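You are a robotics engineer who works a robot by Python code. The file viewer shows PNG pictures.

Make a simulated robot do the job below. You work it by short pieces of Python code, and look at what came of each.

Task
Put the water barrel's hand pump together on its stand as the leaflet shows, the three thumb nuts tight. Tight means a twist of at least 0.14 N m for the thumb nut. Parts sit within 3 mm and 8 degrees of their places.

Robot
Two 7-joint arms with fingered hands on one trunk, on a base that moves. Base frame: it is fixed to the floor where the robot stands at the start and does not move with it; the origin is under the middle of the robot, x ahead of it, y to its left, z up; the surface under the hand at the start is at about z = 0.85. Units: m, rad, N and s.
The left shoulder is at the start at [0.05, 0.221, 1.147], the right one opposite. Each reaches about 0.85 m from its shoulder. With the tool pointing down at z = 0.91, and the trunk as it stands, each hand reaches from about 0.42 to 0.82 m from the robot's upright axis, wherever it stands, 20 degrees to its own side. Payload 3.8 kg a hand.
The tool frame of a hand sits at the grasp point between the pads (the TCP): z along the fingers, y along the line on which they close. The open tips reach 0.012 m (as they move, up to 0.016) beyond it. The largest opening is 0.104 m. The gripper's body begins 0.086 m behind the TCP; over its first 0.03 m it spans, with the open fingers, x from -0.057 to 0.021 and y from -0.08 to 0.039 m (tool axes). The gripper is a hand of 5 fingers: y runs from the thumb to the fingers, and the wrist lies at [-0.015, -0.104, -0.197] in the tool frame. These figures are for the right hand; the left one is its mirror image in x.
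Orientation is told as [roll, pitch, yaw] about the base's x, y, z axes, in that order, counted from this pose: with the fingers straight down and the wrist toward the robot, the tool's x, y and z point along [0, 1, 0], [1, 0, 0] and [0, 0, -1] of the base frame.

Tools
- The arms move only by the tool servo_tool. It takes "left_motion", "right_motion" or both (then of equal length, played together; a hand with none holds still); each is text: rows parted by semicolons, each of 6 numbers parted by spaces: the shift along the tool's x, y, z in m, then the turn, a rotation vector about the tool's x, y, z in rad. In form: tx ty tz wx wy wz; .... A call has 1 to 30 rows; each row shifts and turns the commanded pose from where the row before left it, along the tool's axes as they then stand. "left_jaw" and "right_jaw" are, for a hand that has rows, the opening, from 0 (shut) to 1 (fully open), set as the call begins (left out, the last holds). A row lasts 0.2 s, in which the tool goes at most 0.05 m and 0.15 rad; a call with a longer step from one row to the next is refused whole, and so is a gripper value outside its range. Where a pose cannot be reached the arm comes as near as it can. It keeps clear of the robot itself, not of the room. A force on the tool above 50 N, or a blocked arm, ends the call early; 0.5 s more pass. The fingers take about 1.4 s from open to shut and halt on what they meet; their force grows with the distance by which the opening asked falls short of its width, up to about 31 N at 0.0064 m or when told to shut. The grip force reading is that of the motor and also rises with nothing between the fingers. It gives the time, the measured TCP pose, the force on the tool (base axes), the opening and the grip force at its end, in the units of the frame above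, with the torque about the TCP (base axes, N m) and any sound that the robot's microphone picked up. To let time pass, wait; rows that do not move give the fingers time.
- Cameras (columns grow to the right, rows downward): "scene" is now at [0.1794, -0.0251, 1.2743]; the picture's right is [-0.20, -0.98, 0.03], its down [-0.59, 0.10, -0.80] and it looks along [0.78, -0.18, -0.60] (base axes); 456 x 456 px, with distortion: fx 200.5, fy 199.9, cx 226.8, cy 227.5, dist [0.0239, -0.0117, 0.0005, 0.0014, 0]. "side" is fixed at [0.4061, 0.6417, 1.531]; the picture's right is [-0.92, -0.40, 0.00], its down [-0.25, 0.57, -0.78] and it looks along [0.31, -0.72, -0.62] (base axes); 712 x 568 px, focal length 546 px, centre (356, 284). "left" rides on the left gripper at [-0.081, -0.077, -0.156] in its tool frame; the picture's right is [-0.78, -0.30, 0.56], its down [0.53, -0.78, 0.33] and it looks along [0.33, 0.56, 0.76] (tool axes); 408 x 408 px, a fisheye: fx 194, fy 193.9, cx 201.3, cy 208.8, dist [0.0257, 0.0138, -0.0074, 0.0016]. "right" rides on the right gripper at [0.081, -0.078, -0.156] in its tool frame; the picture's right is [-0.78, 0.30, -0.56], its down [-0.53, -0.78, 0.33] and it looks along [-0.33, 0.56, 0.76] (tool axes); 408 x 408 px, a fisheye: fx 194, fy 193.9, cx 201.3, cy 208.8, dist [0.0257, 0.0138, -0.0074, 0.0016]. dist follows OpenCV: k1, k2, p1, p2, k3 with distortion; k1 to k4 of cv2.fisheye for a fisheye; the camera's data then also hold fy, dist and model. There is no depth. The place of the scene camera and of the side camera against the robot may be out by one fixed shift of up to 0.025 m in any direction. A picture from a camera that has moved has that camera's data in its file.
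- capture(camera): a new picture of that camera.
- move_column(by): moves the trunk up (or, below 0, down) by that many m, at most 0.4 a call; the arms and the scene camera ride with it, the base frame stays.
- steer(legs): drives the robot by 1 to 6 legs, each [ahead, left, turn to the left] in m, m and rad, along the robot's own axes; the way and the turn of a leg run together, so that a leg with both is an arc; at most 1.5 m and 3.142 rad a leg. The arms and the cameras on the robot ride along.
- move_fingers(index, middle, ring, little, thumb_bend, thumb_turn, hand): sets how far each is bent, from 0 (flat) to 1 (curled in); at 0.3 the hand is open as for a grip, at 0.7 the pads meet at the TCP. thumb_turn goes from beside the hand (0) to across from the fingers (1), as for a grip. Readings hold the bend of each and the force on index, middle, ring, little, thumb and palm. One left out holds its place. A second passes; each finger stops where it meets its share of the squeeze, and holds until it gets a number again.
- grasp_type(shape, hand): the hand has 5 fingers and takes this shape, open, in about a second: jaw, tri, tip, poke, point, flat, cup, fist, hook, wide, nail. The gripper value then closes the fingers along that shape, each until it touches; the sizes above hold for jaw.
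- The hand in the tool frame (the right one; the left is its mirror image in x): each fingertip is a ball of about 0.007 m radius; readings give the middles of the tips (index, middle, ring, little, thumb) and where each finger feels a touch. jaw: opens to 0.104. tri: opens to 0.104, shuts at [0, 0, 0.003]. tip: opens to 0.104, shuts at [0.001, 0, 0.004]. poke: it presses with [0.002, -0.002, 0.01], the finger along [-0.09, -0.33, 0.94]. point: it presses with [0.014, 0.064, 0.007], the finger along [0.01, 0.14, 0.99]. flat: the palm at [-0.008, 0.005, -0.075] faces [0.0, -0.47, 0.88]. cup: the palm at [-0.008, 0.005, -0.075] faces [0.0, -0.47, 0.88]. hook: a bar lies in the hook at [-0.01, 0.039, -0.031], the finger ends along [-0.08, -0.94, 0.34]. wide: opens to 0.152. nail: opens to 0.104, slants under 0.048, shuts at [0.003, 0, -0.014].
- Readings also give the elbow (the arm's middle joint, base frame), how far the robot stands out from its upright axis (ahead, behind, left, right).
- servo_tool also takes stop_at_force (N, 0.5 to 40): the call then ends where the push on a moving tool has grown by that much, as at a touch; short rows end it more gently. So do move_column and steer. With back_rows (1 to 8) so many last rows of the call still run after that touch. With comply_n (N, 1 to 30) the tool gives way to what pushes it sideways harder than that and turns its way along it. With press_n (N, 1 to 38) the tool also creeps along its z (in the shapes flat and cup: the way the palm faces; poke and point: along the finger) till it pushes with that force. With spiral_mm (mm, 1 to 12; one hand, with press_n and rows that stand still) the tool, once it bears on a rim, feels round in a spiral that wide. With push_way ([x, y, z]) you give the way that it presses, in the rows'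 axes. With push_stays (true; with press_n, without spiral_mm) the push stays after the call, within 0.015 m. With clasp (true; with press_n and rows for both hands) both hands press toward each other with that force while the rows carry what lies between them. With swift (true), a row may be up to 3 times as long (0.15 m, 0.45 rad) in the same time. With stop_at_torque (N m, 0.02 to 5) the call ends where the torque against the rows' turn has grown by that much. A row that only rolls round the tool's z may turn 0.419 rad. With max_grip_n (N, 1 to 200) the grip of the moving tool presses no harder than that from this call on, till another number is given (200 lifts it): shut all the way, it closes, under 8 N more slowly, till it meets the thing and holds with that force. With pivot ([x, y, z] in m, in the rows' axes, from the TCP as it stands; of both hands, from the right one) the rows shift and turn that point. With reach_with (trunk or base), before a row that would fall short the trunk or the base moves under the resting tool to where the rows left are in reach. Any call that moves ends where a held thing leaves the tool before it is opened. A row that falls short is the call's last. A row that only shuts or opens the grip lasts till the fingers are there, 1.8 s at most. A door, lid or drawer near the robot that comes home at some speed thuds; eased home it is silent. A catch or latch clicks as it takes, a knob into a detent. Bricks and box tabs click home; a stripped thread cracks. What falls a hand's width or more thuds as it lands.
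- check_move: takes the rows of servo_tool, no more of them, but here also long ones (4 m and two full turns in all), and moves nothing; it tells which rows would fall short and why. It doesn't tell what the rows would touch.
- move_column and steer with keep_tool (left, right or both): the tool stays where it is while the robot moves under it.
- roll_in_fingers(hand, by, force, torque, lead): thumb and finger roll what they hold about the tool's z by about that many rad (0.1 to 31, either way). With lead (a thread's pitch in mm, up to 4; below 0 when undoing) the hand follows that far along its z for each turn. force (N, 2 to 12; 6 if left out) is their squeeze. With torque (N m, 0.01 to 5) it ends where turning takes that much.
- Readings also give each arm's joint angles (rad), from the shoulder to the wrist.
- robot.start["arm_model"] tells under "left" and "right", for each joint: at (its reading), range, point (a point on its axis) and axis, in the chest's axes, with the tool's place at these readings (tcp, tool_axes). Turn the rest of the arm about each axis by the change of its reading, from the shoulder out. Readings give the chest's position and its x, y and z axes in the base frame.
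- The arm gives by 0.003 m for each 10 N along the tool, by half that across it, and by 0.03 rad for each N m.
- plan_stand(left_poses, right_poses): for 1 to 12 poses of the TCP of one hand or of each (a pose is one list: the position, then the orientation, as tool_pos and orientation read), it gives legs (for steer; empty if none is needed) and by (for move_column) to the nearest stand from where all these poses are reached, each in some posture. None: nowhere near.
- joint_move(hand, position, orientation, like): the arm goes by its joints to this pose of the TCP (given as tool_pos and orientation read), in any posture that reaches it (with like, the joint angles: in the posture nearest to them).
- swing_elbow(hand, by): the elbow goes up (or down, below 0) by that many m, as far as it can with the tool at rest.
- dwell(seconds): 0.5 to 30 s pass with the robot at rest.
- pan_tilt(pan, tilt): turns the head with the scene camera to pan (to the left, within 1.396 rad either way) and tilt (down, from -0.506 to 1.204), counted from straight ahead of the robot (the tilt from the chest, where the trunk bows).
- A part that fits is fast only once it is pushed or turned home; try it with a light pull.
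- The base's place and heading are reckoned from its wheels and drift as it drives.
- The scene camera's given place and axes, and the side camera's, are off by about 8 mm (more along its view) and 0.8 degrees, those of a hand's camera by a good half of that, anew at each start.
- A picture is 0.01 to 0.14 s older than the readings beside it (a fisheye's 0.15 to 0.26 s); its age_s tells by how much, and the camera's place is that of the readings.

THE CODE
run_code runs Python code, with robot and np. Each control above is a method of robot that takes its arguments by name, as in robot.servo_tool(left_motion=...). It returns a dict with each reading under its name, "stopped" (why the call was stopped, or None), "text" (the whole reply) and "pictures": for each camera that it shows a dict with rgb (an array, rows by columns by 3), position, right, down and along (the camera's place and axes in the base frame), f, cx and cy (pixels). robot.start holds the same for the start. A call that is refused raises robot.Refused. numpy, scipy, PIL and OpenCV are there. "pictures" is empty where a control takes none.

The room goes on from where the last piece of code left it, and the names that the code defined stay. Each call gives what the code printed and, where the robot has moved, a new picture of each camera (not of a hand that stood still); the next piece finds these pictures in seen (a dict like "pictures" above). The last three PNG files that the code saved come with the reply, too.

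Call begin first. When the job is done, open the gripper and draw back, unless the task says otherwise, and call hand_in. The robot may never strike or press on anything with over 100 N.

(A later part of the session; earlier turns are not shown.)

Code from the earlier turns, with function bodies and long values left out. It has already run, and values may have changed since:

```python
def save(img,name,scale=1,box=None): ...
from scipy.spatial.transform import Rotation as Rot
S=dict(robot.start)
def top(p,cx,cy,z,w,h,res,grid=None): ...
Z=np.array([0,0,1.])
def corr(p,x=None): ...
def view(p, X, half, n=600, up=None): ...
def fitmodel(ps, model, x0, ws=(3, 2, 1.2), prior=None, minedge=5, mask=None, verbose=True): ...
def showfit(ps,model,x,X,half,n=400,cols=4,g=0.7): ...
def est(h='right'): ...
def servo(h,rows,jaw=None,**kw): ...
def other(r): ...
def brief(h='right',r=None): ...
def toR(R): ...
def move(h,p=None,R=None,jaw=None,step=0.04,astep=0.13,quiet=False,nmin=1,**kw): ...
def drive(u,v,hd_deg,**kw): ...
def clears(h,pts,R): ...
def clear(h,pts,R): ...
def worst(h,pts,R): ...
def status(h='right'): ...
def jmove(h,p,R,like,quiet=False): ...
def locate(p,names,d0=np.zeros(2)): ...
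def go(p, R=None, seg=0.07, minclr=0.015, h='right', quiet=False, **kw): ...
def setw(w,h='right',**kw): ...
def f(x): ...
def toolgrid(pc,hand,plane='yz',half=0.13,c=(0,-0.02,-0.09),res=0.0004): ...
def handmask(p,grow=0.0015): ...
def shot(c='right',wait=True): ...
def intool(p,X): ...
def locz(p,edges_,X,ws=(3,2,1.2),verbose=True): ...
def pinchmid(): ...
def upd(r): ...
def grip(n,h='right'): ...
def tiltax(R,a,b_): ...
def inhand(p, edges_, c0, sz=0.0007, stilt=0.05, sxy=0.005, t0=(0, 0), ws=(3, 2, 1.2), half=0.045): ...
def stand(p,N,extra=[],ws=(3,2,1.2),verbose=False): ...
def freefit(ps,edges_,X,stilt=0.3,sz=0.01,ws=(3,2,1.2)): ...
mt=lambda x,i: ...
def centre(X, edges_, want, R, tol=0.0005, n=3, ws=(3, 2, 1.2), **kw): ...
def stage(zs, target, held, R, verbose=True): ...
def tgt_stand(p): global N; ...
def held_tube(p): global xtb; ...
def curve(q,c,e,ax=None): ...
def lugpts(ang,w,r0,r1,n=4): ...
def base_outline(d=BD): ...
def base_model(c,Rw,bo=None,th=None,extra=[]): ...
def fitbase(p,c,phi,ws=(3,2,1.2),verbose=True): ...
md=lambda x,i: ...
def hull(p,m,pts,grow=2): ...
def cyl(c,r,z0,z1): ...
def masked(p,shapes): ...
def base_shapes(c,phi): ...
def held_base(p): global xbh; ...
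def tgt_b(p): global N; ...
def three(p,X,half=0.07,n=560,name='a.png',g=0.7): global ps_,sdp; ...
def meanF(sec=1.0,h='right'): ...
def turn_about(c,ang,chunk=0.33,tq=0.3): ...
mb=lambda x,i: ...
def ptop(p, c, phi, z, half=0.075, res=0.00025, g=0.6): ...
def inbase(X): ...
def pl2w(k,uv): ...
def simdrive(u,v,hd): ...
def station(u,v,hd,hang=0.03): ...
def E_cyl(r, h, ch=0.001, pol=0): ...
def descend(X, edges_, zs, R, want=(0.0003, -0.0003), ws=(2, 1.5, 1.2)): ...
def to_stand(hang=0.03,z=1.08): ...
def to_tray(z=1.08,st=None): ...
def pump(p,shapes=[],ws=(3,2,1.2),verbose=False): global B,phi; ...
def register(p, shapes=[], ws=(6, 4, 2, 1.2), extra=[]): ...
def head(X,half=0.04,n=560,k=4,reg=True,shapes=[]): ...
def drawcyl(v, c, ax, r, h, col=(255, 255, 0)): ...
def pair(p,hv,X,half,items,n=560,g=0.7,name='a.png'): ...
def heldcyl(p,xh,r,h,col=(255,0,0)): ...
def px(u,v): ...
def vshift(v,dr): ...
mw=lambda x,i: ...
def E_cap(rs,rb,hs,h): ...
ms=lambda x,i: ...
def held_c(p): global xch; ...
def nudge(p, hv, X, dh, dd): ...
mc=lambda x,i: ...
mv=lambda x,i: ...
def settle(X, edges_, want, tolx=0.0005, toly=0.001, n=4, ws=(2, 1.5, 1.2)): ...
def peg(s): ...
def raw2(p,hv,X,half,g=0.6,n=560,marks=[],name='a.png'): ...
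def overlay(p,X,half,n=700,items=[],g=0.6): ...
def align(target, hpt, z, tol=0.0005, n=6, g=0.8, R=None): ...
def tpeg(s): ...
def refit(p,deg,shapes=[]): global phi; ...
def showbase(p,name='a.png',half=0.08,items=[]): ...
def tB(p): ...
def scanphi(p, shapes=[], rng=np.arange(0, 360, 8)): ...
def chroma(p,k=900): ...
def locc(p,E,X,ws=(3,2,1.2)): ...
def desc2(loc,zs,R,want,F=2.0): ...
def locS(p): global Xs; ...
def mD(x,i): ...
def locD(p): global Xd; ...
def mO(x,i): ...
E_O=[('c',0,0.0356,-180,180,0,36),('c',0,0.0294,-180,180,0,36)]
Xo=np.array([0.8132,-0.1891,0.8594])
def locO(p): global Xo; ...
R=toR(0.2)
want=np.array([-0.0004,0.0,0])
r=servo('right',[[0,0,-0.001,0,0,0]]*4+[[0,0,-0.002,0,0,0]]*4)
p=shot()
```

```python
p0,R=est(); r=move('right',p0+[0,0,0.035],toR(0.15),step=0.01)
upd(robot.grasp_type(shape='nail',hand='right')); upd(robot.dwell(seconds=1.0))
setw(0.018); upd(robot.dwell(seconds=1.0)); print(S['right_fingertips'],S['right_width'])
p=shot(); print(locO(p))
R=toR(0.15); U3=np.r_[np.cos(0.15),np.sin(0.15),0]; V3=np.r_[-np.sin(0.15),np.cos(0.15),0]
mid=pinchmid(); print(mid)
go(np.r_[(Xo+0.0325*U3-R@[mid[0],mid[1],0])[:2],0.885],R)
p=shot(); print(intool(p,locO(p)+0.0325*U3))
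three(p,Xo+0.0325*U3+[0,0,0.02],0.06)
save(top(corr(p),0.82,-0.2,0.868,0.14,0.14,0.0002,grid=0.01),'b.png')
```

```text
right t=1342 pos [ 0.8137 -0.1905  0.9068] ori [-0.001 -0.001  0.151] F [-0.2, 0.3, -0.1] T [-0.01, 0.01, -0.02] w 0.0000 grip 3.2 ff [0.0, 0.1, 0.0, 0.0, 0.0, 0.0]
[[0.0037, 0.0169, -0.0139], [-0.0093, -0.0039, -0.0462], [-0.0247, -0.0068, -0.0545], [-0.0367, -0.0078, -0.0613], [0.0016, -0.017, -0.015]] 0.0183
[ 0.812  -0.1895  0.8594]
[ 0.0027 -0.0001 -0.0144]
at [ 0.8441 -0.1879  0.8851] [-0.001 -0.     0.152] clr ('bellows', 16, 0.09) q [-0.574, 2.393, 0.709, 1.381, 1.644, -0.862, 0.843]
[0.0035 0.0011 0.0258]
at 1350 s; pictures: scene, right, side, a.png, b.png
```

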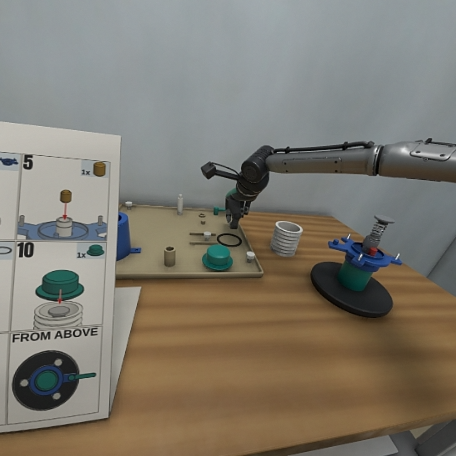

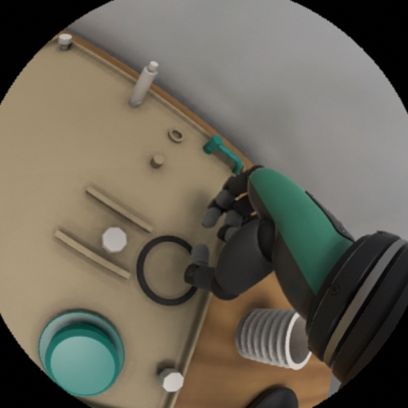

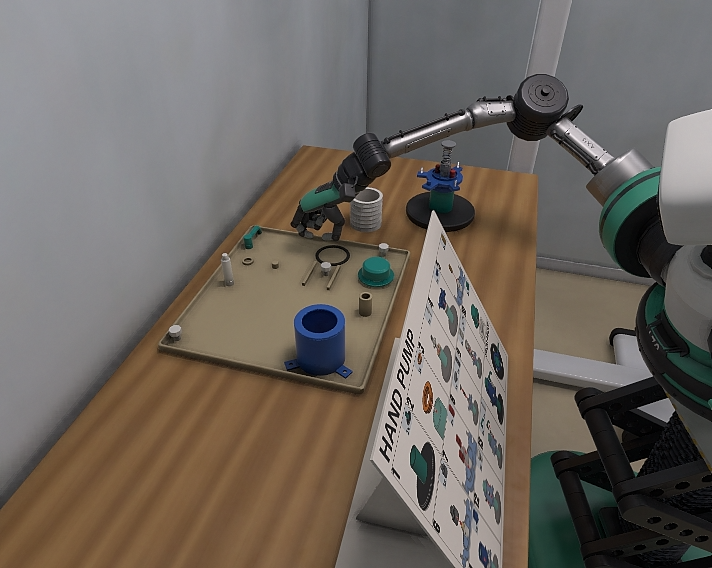

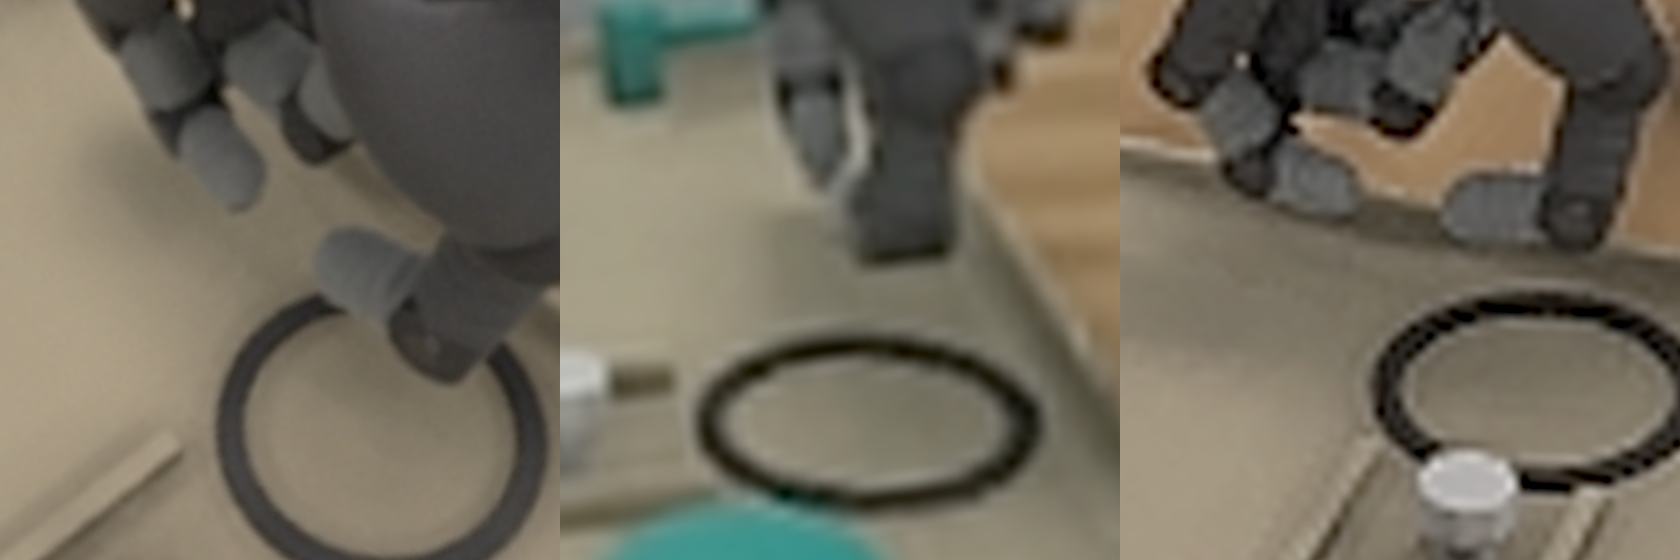

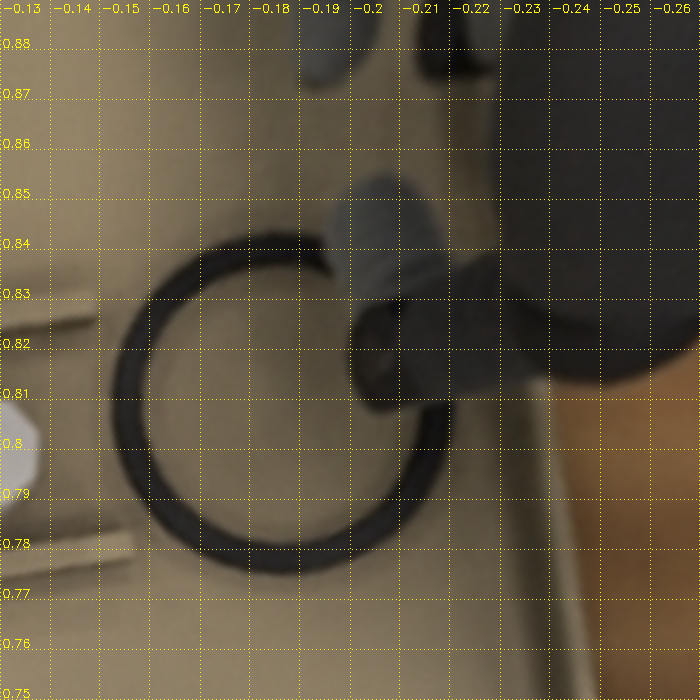

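```python
setw(0.017); mid=pinchmid()
def locOb(p): return locO(p)+0.0325*U3
X,p=desc2(locOb,[0.87,0.857],R,mid[:2])
r=servo('right',[[0,0,0.001,0,0,0]]*12,stop_at_force=1.5); brief(); print(S.get('right_touch'))
r=servo('right',[np.zeros(6)]*5,press_n=3); brief(); print(S.get('right_touch'),S['right_fingertips'])
p=shot(); print(intool(p,locOb(p))); three(p,Xo+0.0325*U3+[0,0,0.005],0.045)
```

```text
z 0.8852 off mm [1.3 1.4]
  z 0.8701 off mm [-0.1  0.3]
  z 0.8570 off mm [ 0.4 -0.4]
   >> stopped in row 11 (right hand): the force on the tool changed by as much as was asked; the commanded pose now lies on the row's line, as far along as the tool got
right t=1356 pos [ 0.8444 -0.1864  0.8494] ori [0.003 0.004 0.146] F [-0.2, 0.8, 0.8] T [-0.02, -0.01, -0.03] w 0.0173 grip 0.0 ff [0.7, 0.1, 0.0, 0.0, 0.0, 0.1]
[[0.0059, 0.0124, -0.0069], None, None, None, None]
right t=1358 pos [ 0.8445 -0.1863  0.8489] ori [0.005 0.001 0.146] F [1.5, -0.8, 3.6] T [0.01, -0.07, 0.01] w 0.0175 grip 0.1 ff [3.2, 0.0, 0.0, 0.0, 0.0, 0.0]
[[0.0067, 0.0157, -0.0069], None, None, None, None] [[0.0034, 0.0161, -0.0147], [-0.0093, -0.0039, -0.0462], [-0.0247, -0.0068, -0.0545], [-0.0367, -0.0078, -0.0613], [0.0018, -0.016, -0.0149]]
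[ 0.0024 -0.0023 -0.01  ]
at 1358 s; pictures: scene, right, side, a.png
```

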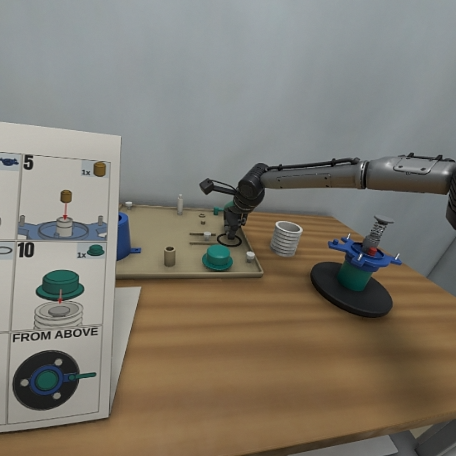

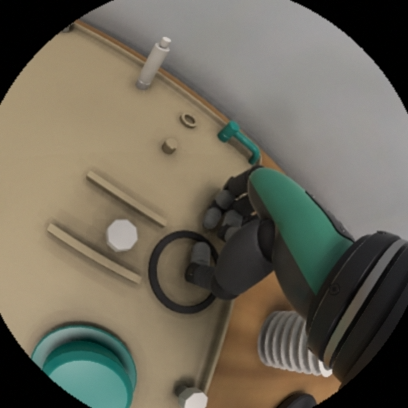

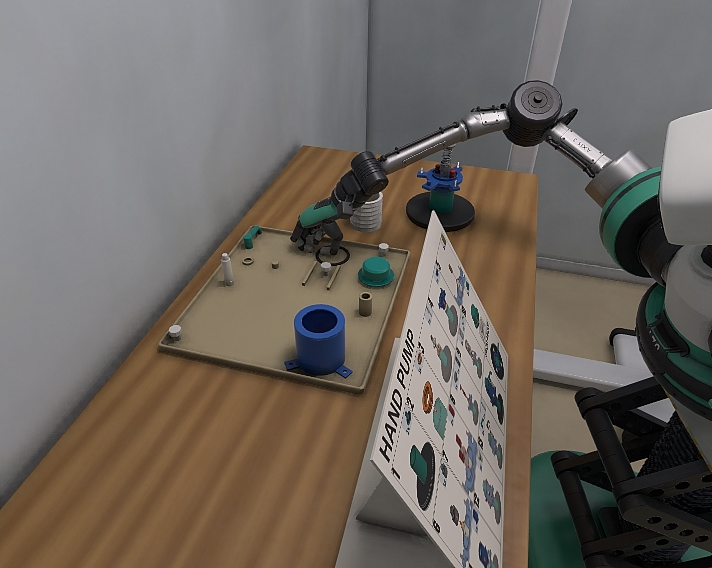

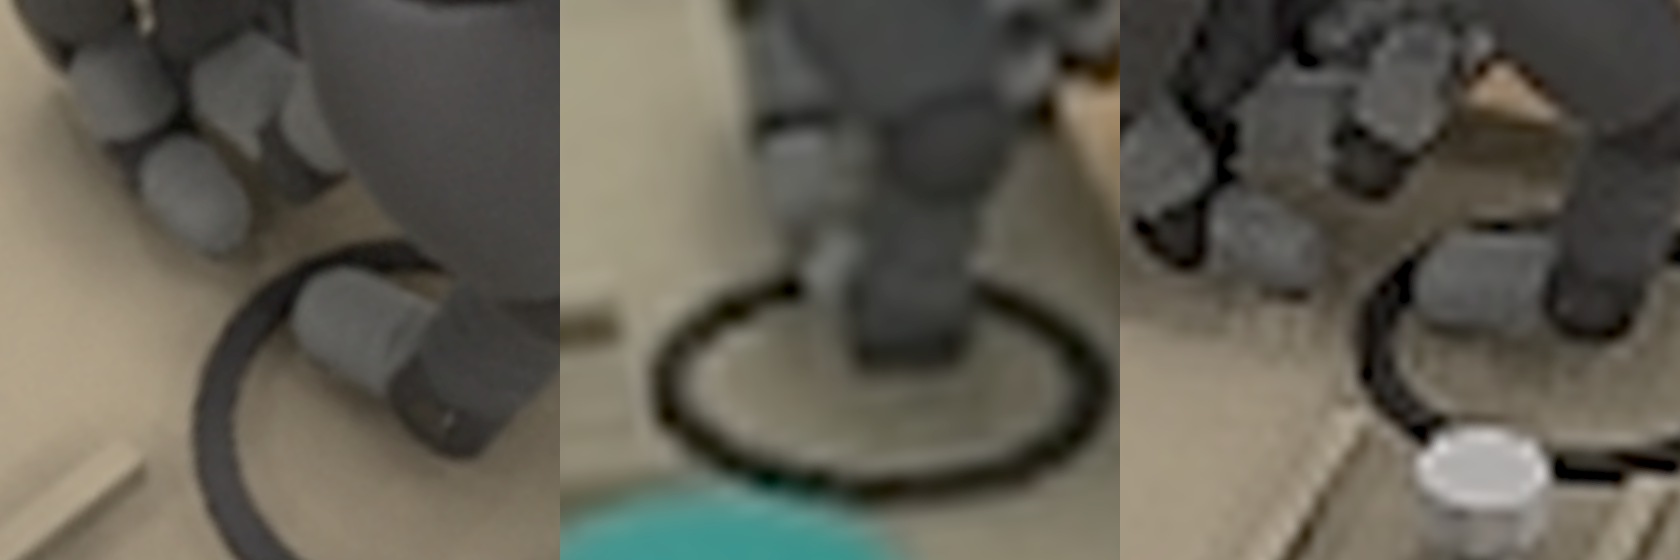

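```python
r=servo('right',[np.zeros(6)],jaw=0,max_grip_n=5,press_n=3); brief(); print(S.get('right_touch'),S['right_fingertips'])
upd(robot.dwell(seconds=0.7)); brief(); print(S.get('right_touch'),S['right_fingertips'])
p=shot(); three(p,Xo+0.02*U3+[0,0,0.005],0.05,name='b.png')
r=servo('right',[[0,0,-0.004,0,0,0]]*2+[np.zeros(6)]); brief(); print(S.get('right_touch'),S['right_fingertips'])
p=shot(); three(p,Xo+0.01*U3+[0,0,0.01],0.055)
```

```text
right t=1360 pos [ 0.8447 -0.1864  0.8492] ori [0.005 0.001 0.146] F [0.9, -1.3, 3.3] T [0.04, -0.06, -0.05] w 0.0022 grip 4.8 ff [7.1, 0.1, 0.1, 0.0, 4.0, 0.1]
[[0.0042, 0.0055, -0.0079], None, None, None, [0.0019, -0.0059, -0.0083]] [[0.0055, 0.0061, -0.0141], [-0.0079, -0.0032, -0.0535], [-0.0249, -0.0071, -0.0599], [-0.0361, -0.0076, -0.0662], [0.0024, -0.0119, -0.015]]
right t=1361 pos [ 0.8447 -0.1864  0.8492] ori [0.005 0.001 0.146] F [1.3, 0.2, 4.7] T [0.05, -0.04, -0.03] w 0.0021 grip 5.3 ff [7.1, 0.0, 0.1, 0.1, 4.0, 0.0]
[[0.0039, 0.0039, -0.0081], None, None, None, [0.0023, -0.0064, -0.0081]] [[0.0055, 0.0061, -0.0141], [-0.0079, -0.0031, -0.0574], [-0.0254, -0.0054, -0.0631], [-0.0352, -0.0057, -0.068], [0.0024, -0.0119, -0.015]]
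right t=1362 pos [ 0.8453 -0.1862  0.8565] ori [0.004 0.002 0.147] F [-1.2, -0.8, -0.8] T [0.03, -0.05, -0.02] w 0.0013 grip 5.1 ff [3.6, 0.1, 0.0, 0.0, 3.6, 0.0]
[[0.0002, 0.0009, -0.0085], None, None, None, [0.0017, -0.006, -0.008]] [[0.0052, 0.006, -0.0127], [-0.008, -0.0017, -0.057], [-0.0254, -0.0054, -0.0631], [-0.0352, -0.0057, -0.068], [0.0024, -0.0119, -0.015]]
at 1362 s; pictures: scene, right, side, b.png, a.png
```

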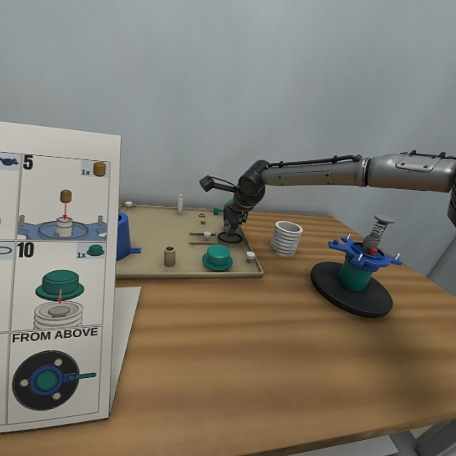

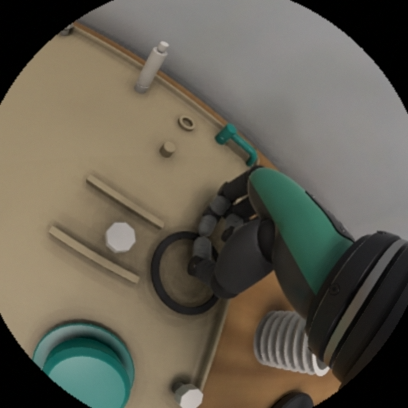

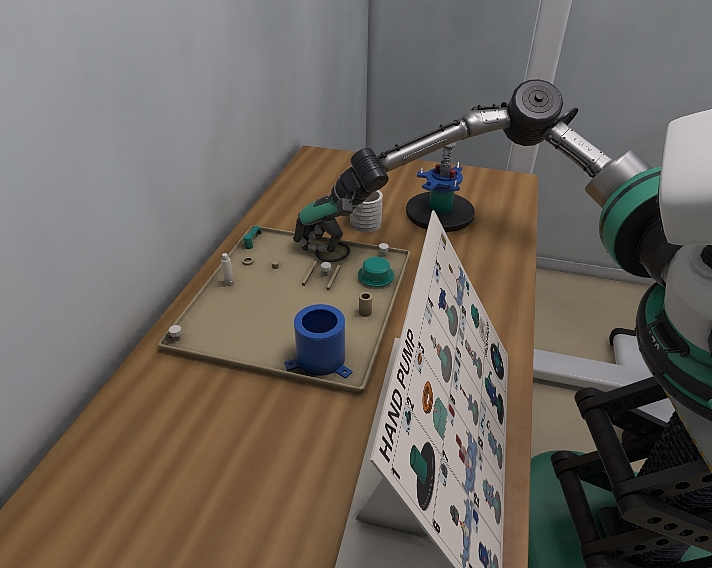

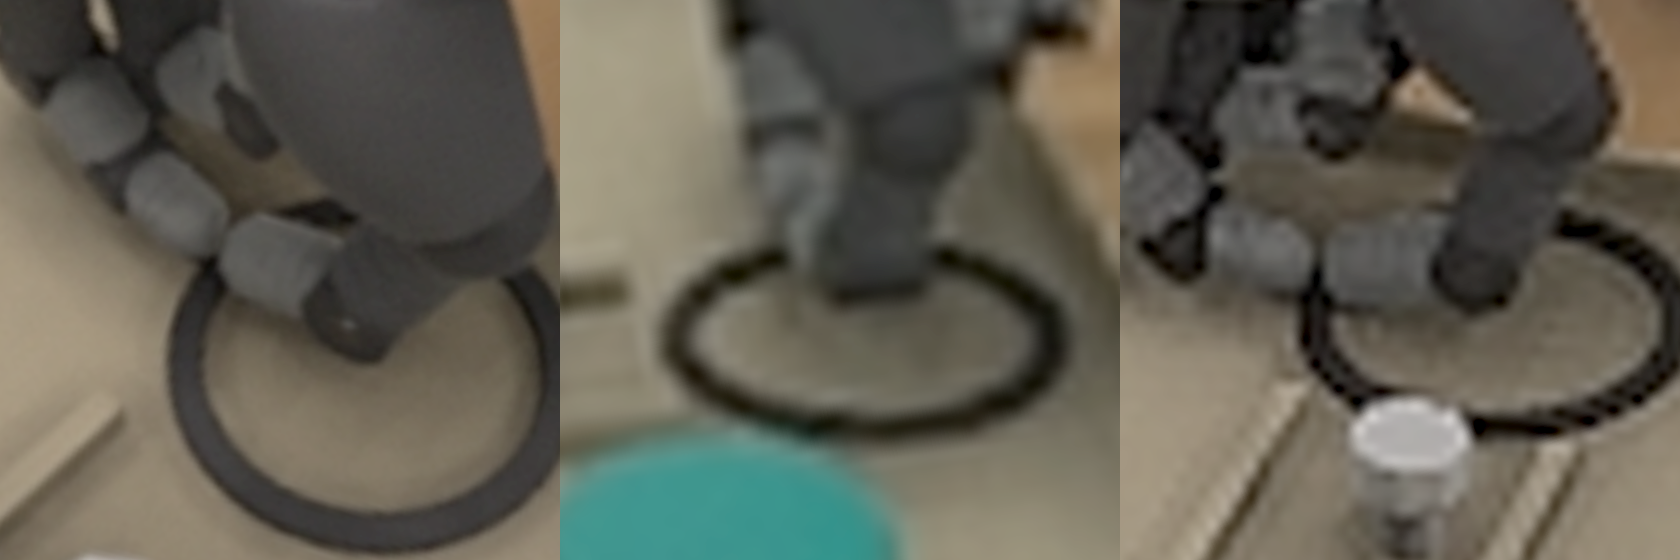

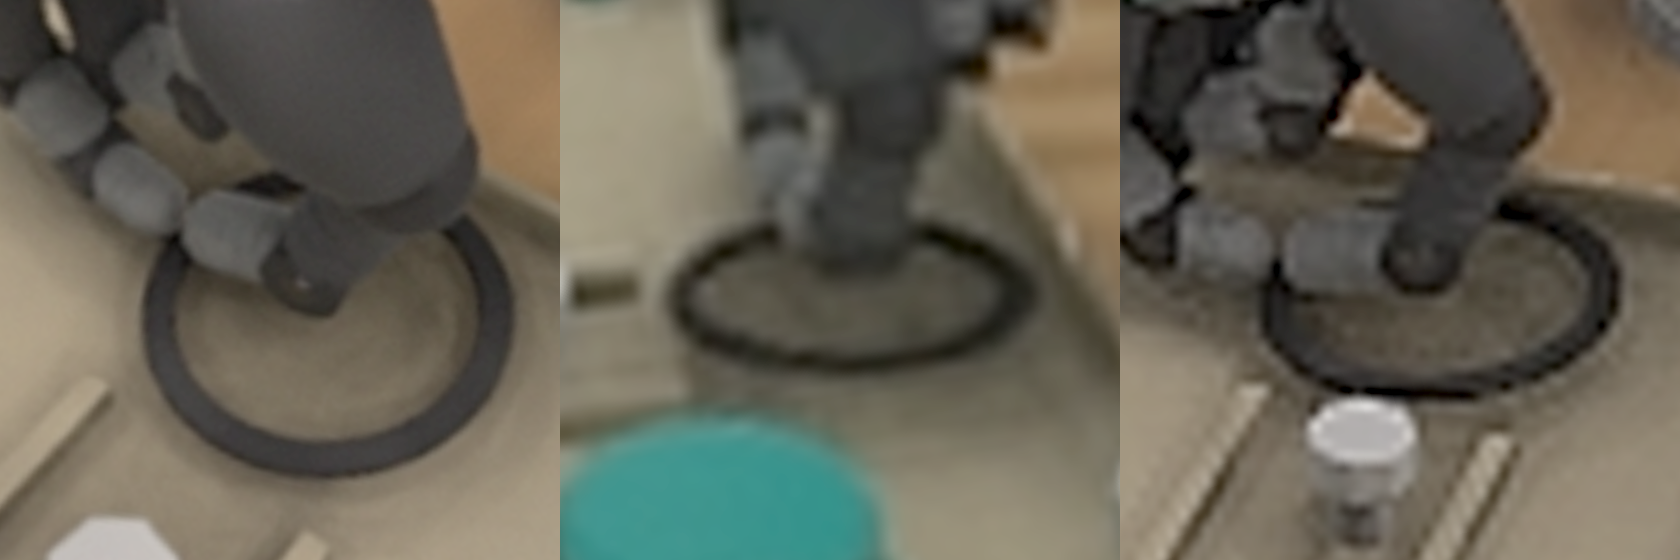

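```python
r=servo('right',[[0,0,-0.004,0,0,0]]*3+[np.zeros(6)]); brief(); print(S.get('right_touch'))
p=shot(); sdp=shot('side',False); ps_=shot('scene',False)
def ringfit(p,c0,n0=Z,pin=None):
    x0=np.r_[c0,0,0]
    ax=lambda x:Rot.from_rotvec([x[3],x[4],0]).apply(n0)
    m=lambda x,i:[(x[:3],ax(x),E_O)]
    pr=(lambda x:np.r_[(x[3:])/0.5,((pin-x[:3])@ax(x))/0.0005]) if pin is not None else (lambda x:np.r_[(x[3:])/0.5,(x[2]-c0[2])/0.01])
    x=fitmodel([p],m,x0,ws=(6,4,3,2,1.2),prior=pr); return x[:3],ax(x),m,x
pin=p['tcp']+p['R']@[0.001,-0.0026,-0.0087]
c,n,m,x=ringfit(p,pin-0.0325*U3+[0,0,0.003],pin=pin); print(c,n,intool(p,c),p['R'].T@n)
save(showfit([p,ps_,sdp],m,x,c,0.06,560),'a.png')
```

```text
right t=1363 pos [ 0.8454 -0.1864  0.8678] ori [0.004 0.002 0.147] F [0.3, 1.5, -1.2] T [0.02, -0.01, 0.01] w 0.0012 grip 4.6 ff [3.6, 0.0, 0.0, 0.1, 3.6, 0.1]
[[0.0005, 0.0015, -0.0084], None, None, None, [0.0015, -0.0067, -0.0073]]
fit [ 0.8104 -0.1903  0.8803 -0.0159  0.1179] n 48 med 0.27
[ 0.8104 -0.1903  0.8803] [0.1176 0.0158 0.9929] [ 0.0013 -0.0351 -0.0126] [ 0.0024  0.1167 -0.9932]
at 1364 s; pictures: scene, right, side, a.png
```

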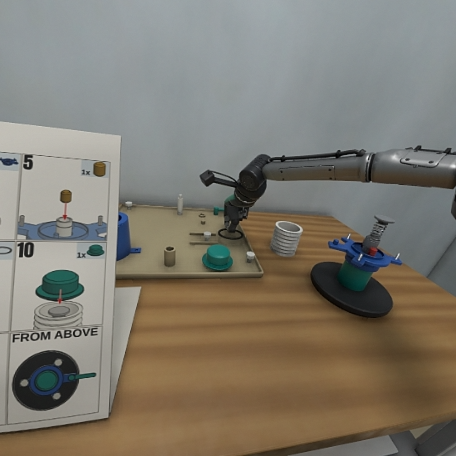

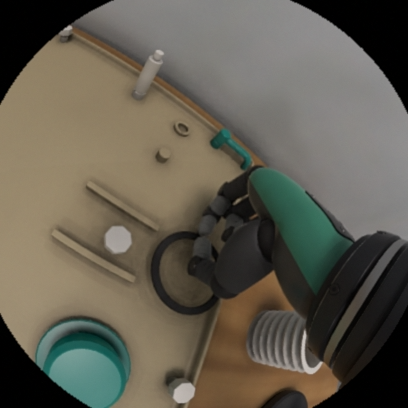

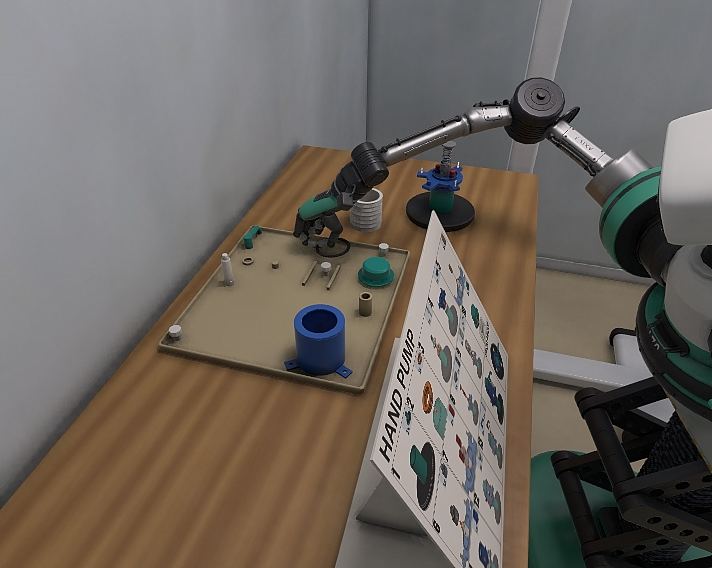

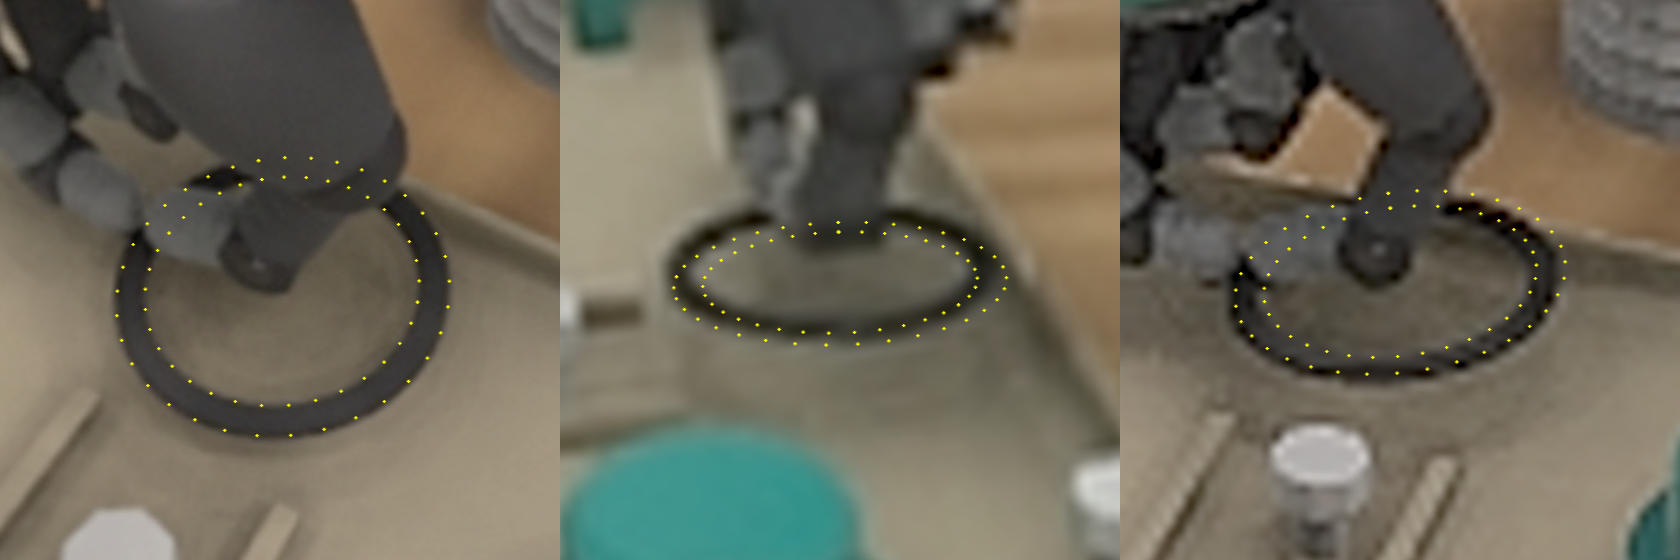

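```python
ct=intool(p,c); nt=p['R'].T@n
a=np.radians(11.2); n_t=V3*np.sin(a)+Z*np.cos(a)
def rot_to(a_,b_):
    v=np.cross(a_,b_); s=np.linalg.norm(v); return Rot.from_rotvec(v/s*np.arctan2(s,a_@b_)).as_matrix() if s>1e-9 else np.eye(3)
Rt=rot_to(n,n_t)@p['R']
cT=np.array([0.8141,-0.215,0.8654])
r=move('right',c+[0,0,0.004]-Rt@ct,Rt,step=0.004,astep=0.04,stop_at_force=2)
r=move('right',cT+[0,0,0.009]-Rt@ct,Rt,step=0.005,stop_at_force=2)
p=shot(); pin=p['tcp']+p['R']@[0.001,-0.0026,-0.0087]; c,n,m,x=ringfit(p,p['tcp']+p['R']@ct,n_t,pin=pin); print(c,n)
save(top(corr(p),0.82,-0.21,0.868,0.14,0.14,0.0002,grid=0.01),'b.png')
three(p,c,0.06)
```

```text
right t=1365 pos [ 0.8467 -0.1874  0.8761] ori [-0.196 -0.115  0.178] F [-0.2, 0.4, 1.0] T [0.02, 0.03, 0.01] w 0.0012 grip 4.5 ff [3.5, 0.1, 0.0, 0.0, 3.6, 0.0]
right t=1367 pos [ 0.8505 -0.212   0.8663] ori [-0.197 -0.112  0.182] F [0.0, -0.1, -0.1] T [-0.01, 0.01, 0.01] w 0.0008 grip 2.8 ff [2.4, 0.0, 0.0, 0.0, 2.4, 0.0]
fit [ 0.8115 -0.2093  0.8789  0.0386  0.1573] n 28 med 0.16
[ 0.8115 -0.2093  0.8789] [0.1256 0.1541 0.98  ]
at 1368 s; pictures: scene, right, side, b.png, a.png
```

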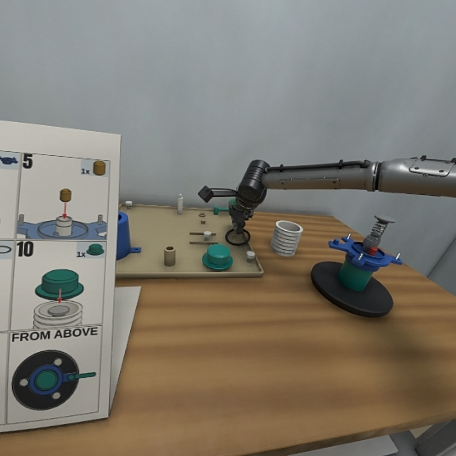

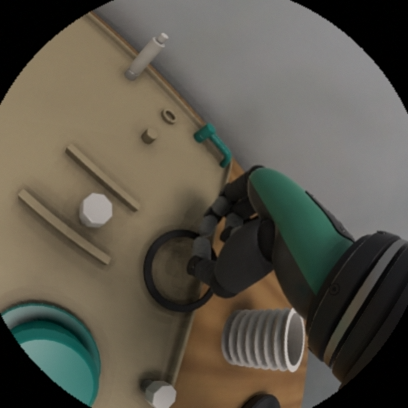

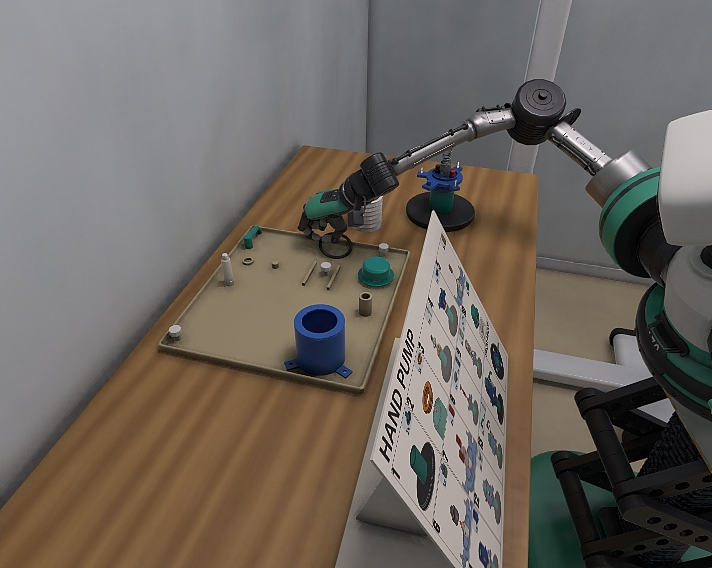

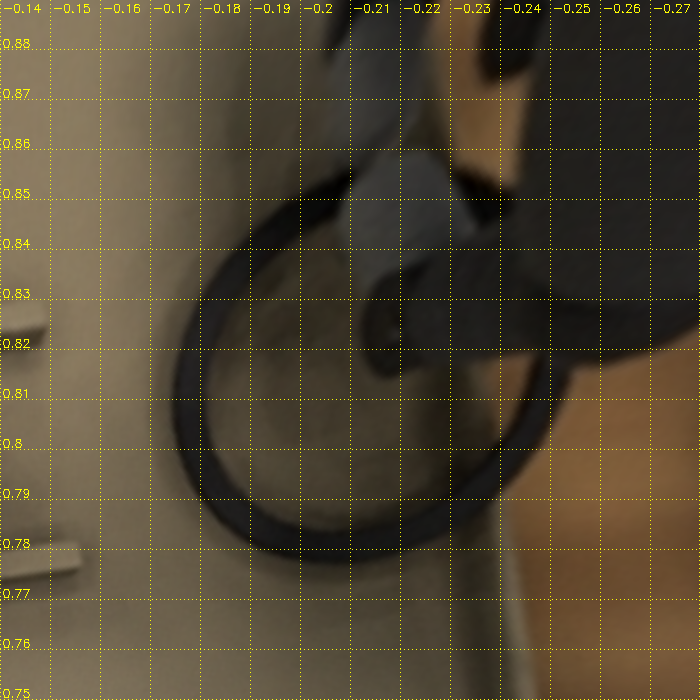

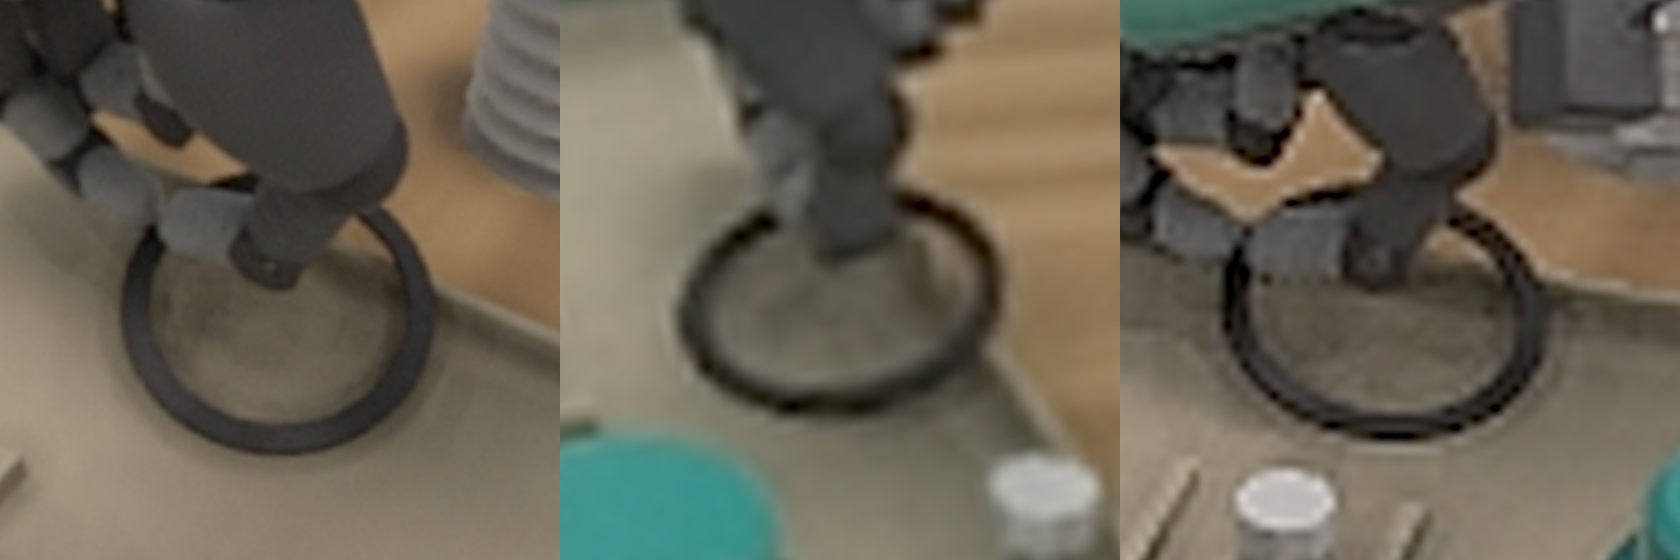

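```python
p0,R=est(); r=move('right',p0-[0,0,0.0095],R,step=0.001,stop_at_force=1.2); print(S.get('right_touch'))
p=shot(); three(p,cT,0.06,name='b.png')
setw(0.014); 
p0,R=est(); r=move('right',p0+n_t*0.03,R,step=0.005,stop_at_force=2)
go([0.815,-0.205,0.93],0.15)
upd(robot.grasp_type(shape='tri',hand='right')); 
pA=shot(); go([0.82,-0.2,0.92],0.7); pB=shot()
x0=np.r_[cT,0,0]; ax=lambda x:Rot.from_rotvec([x[3],x[4],0]).apply(n_t); m=lambda x,i:[(x[:3],ax(x),E_O)]
x=fitmodel([pA,pB],m,x0,ws=(6,4,3,2,1.2)); c=x[:3]; n=ax(x); print(c,n,np.degrees(np.arccos(n[2])))
save(showfit([pA,pB,shot('scene',False),shot('side',False)],m,x,c,0.06,420),'a.png')
```

```text
right t=1370 pos [ 0.8501 -0.2122  0.8571] ori [-0.197 -0.113  0.185] F [0.5, -0.2, 0.5] T [0.0, -0.03, 0.01] w 0.0008 grip 3.3 ff [2.5, 0.0, 0.1, 0.0, 3.7, 0.0]
[[0.0006, 0.0014, -0.0083], None, None, None, [0.0029, -0.0043, -0.009]]
right t=1374 pos [ 0.8502 -0.2068  0.887 ] ori [-0.197 -0.114  0.186] F [-0.7, 1.1, 0.8] T [0.01, -0.01, -0.02] w 0.0140 grip 0.0 ff [0.1, 0.0, 0.0, 0.0, 0.0, 0.0]
at [ 0.8124 -0.2075  0.9318] [ 0.006 -0.004  0.149] clr ('core', 10, 0.101) q [-0.49, 2.244, 0.836, 1.513, 1.56, -1.033, 0.841]
at [ 0.8205 -0.1993  0.9192] [ 0.005 -0.001  0.698] clr ('core', 10, 0.062) q [-0.654, 2.183, 0.991, 1.356, 1.901, -0.93, 0.021]
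fit [ 0.8139 -0.2122  0.8659  0.0326  0.0225] n 132 med 0.17
[ 0.8139 -0.2122  0.8659] [-0.0069  0.16    0.9871] 9.213431997083653
at 1379 s; pictures: scene, right, side, b.png, a.png
```

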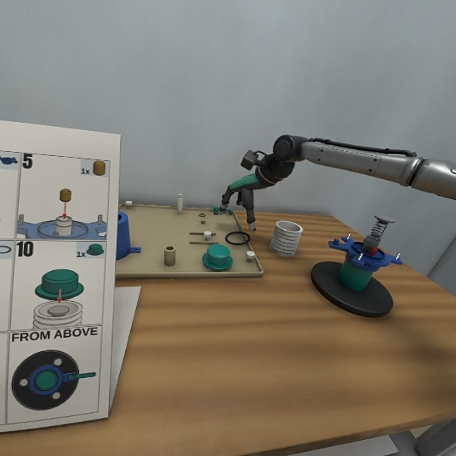

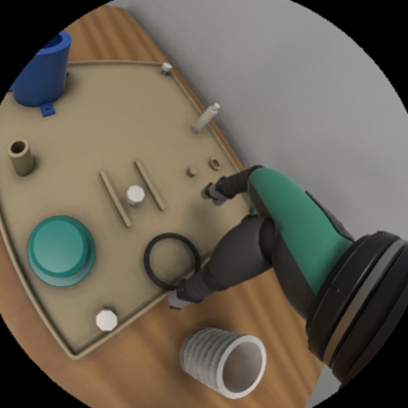

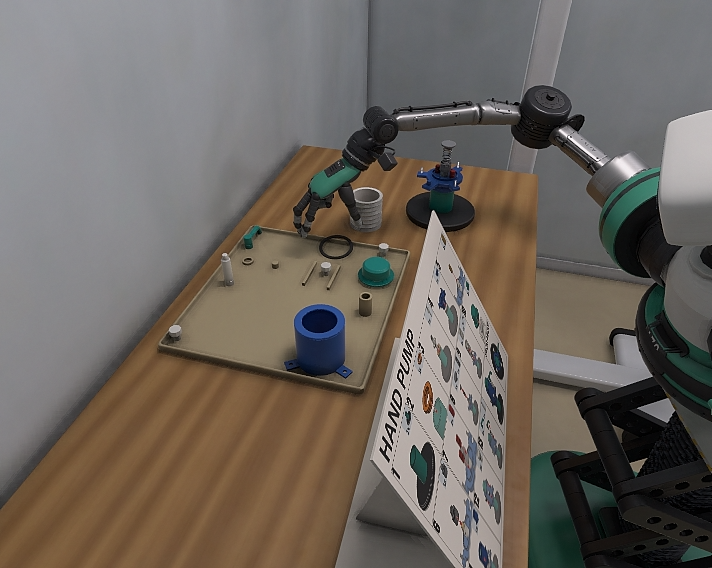

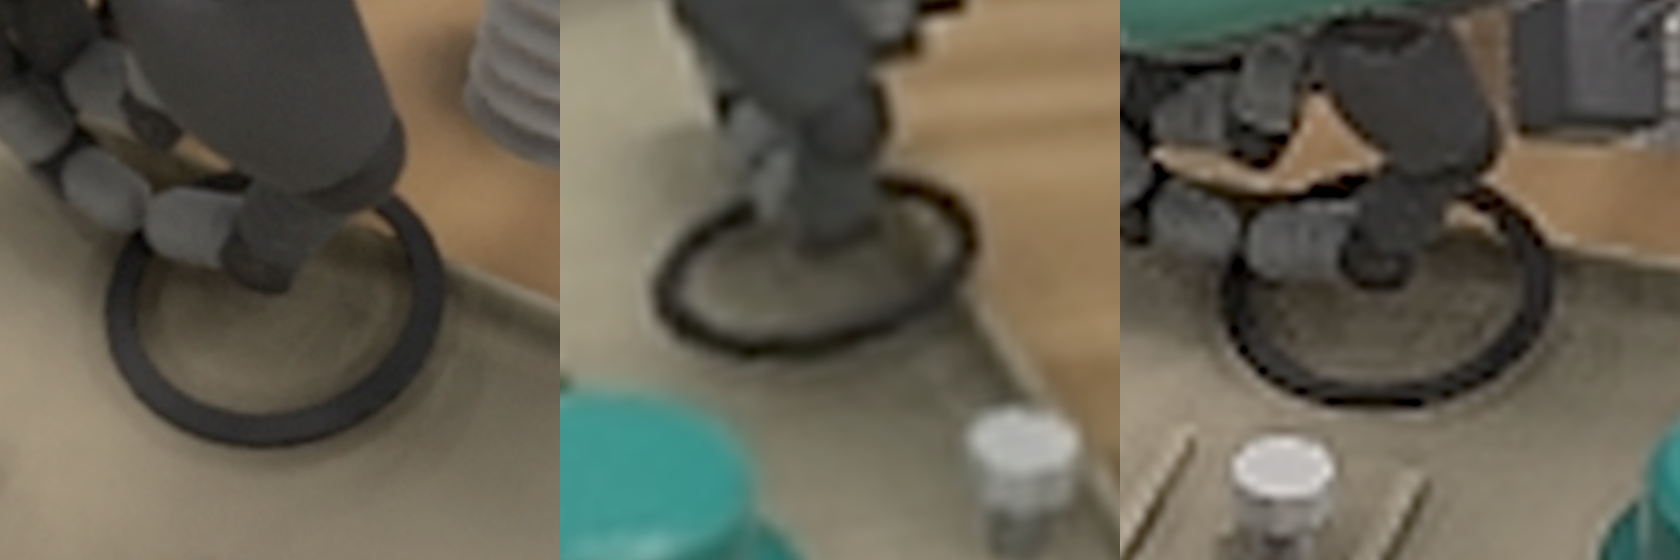

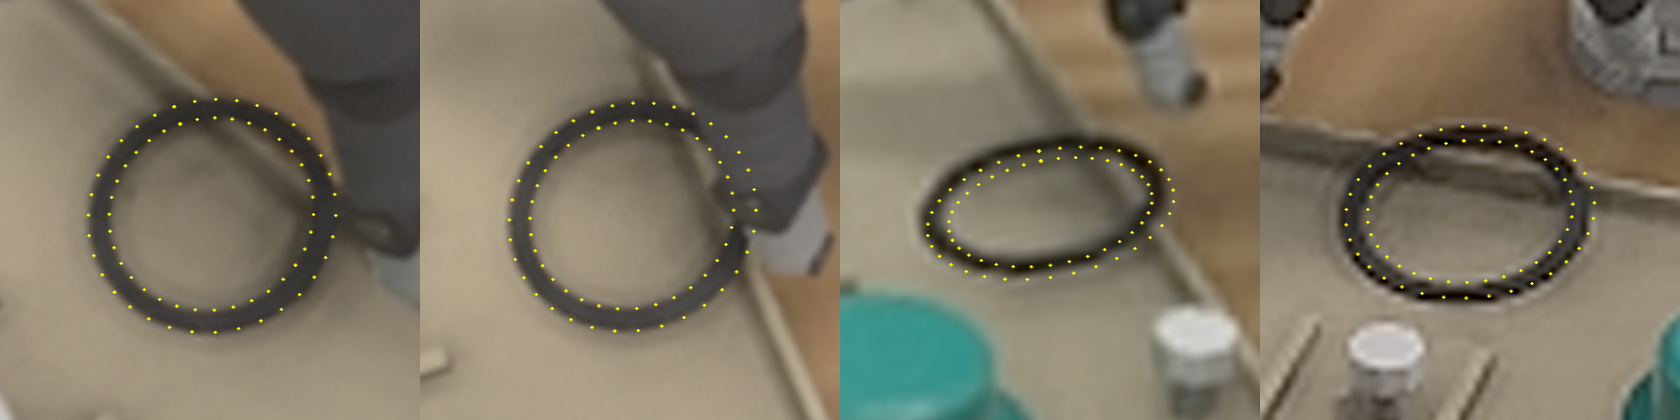

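```python
setw(0.078)
a=np.radians(10); n_t=V3*np.sin(a)+Z*np.cos(a)
Rg=rot_to(Z,n_t)@toR(0.15); wt=np.array([-0.0003,-0.001,0.0035])
cO=c.copy()
def locT(p):
    global cO
    m=lambda x,i:[(np.r_[x[:2],cO[2]],n_t,E_O)]
    x=fitmodel([p],m,cO[:2],ws=(3,2,1.2),verbose=False); cO=np.r_[x,cO[2]]; return cO
go(cO+n_t*0.04-Rg@wt,Rg)
for h in(0.022,0.010,0.004,0.0):
    p=shot(); locT(p); print(np.round(intool(p,cO)*1000,1))
    e=p['tcp']-est()[0]
    r=move('right',cO+n_t*h-Rg@wt-e,Rg,step=0.003,stop_at_force=1.5,quiet=True)
    if r['stopped']: print(S.get('right_touch')); break
p=shot(); locT(p); print(np.round(intool(p,cO)*1000,1)); brief(); print(S.get('right_touch'))
three(p,cO,0.065)
```

```text
at [ 0.8135 -0.2039  0.9089] [-0.178 -0.002  0.153] clr ('core', 10, 0.087) q [-0.506, 2.349, 0.78, 1.52, 1.466, -1.086, 0.89]
[ 0.6 -0.6 43.6]
[ 0.  -2.1 25.1]
[-0.9 -1.1 13.2]
[-0.1 -0.2  7.2]
[-0.3 -2.2  3.4]
right t=1390 pos [ 0.8151 -0.2107  0.8692] ori [-0.175  0.001  0.149] F [1.0, 0.0, 0.1] T [0.05, -0.05, -0.02] w 0.0773 grip 0.2 ff [0.7, 0.0, 0.1, 0.1, 0.0, 0.1]
[[0.0131, 0.05, 0.0112], None, None, None, None]
at 1390 s; pictures: scene, right, side, a.png
```

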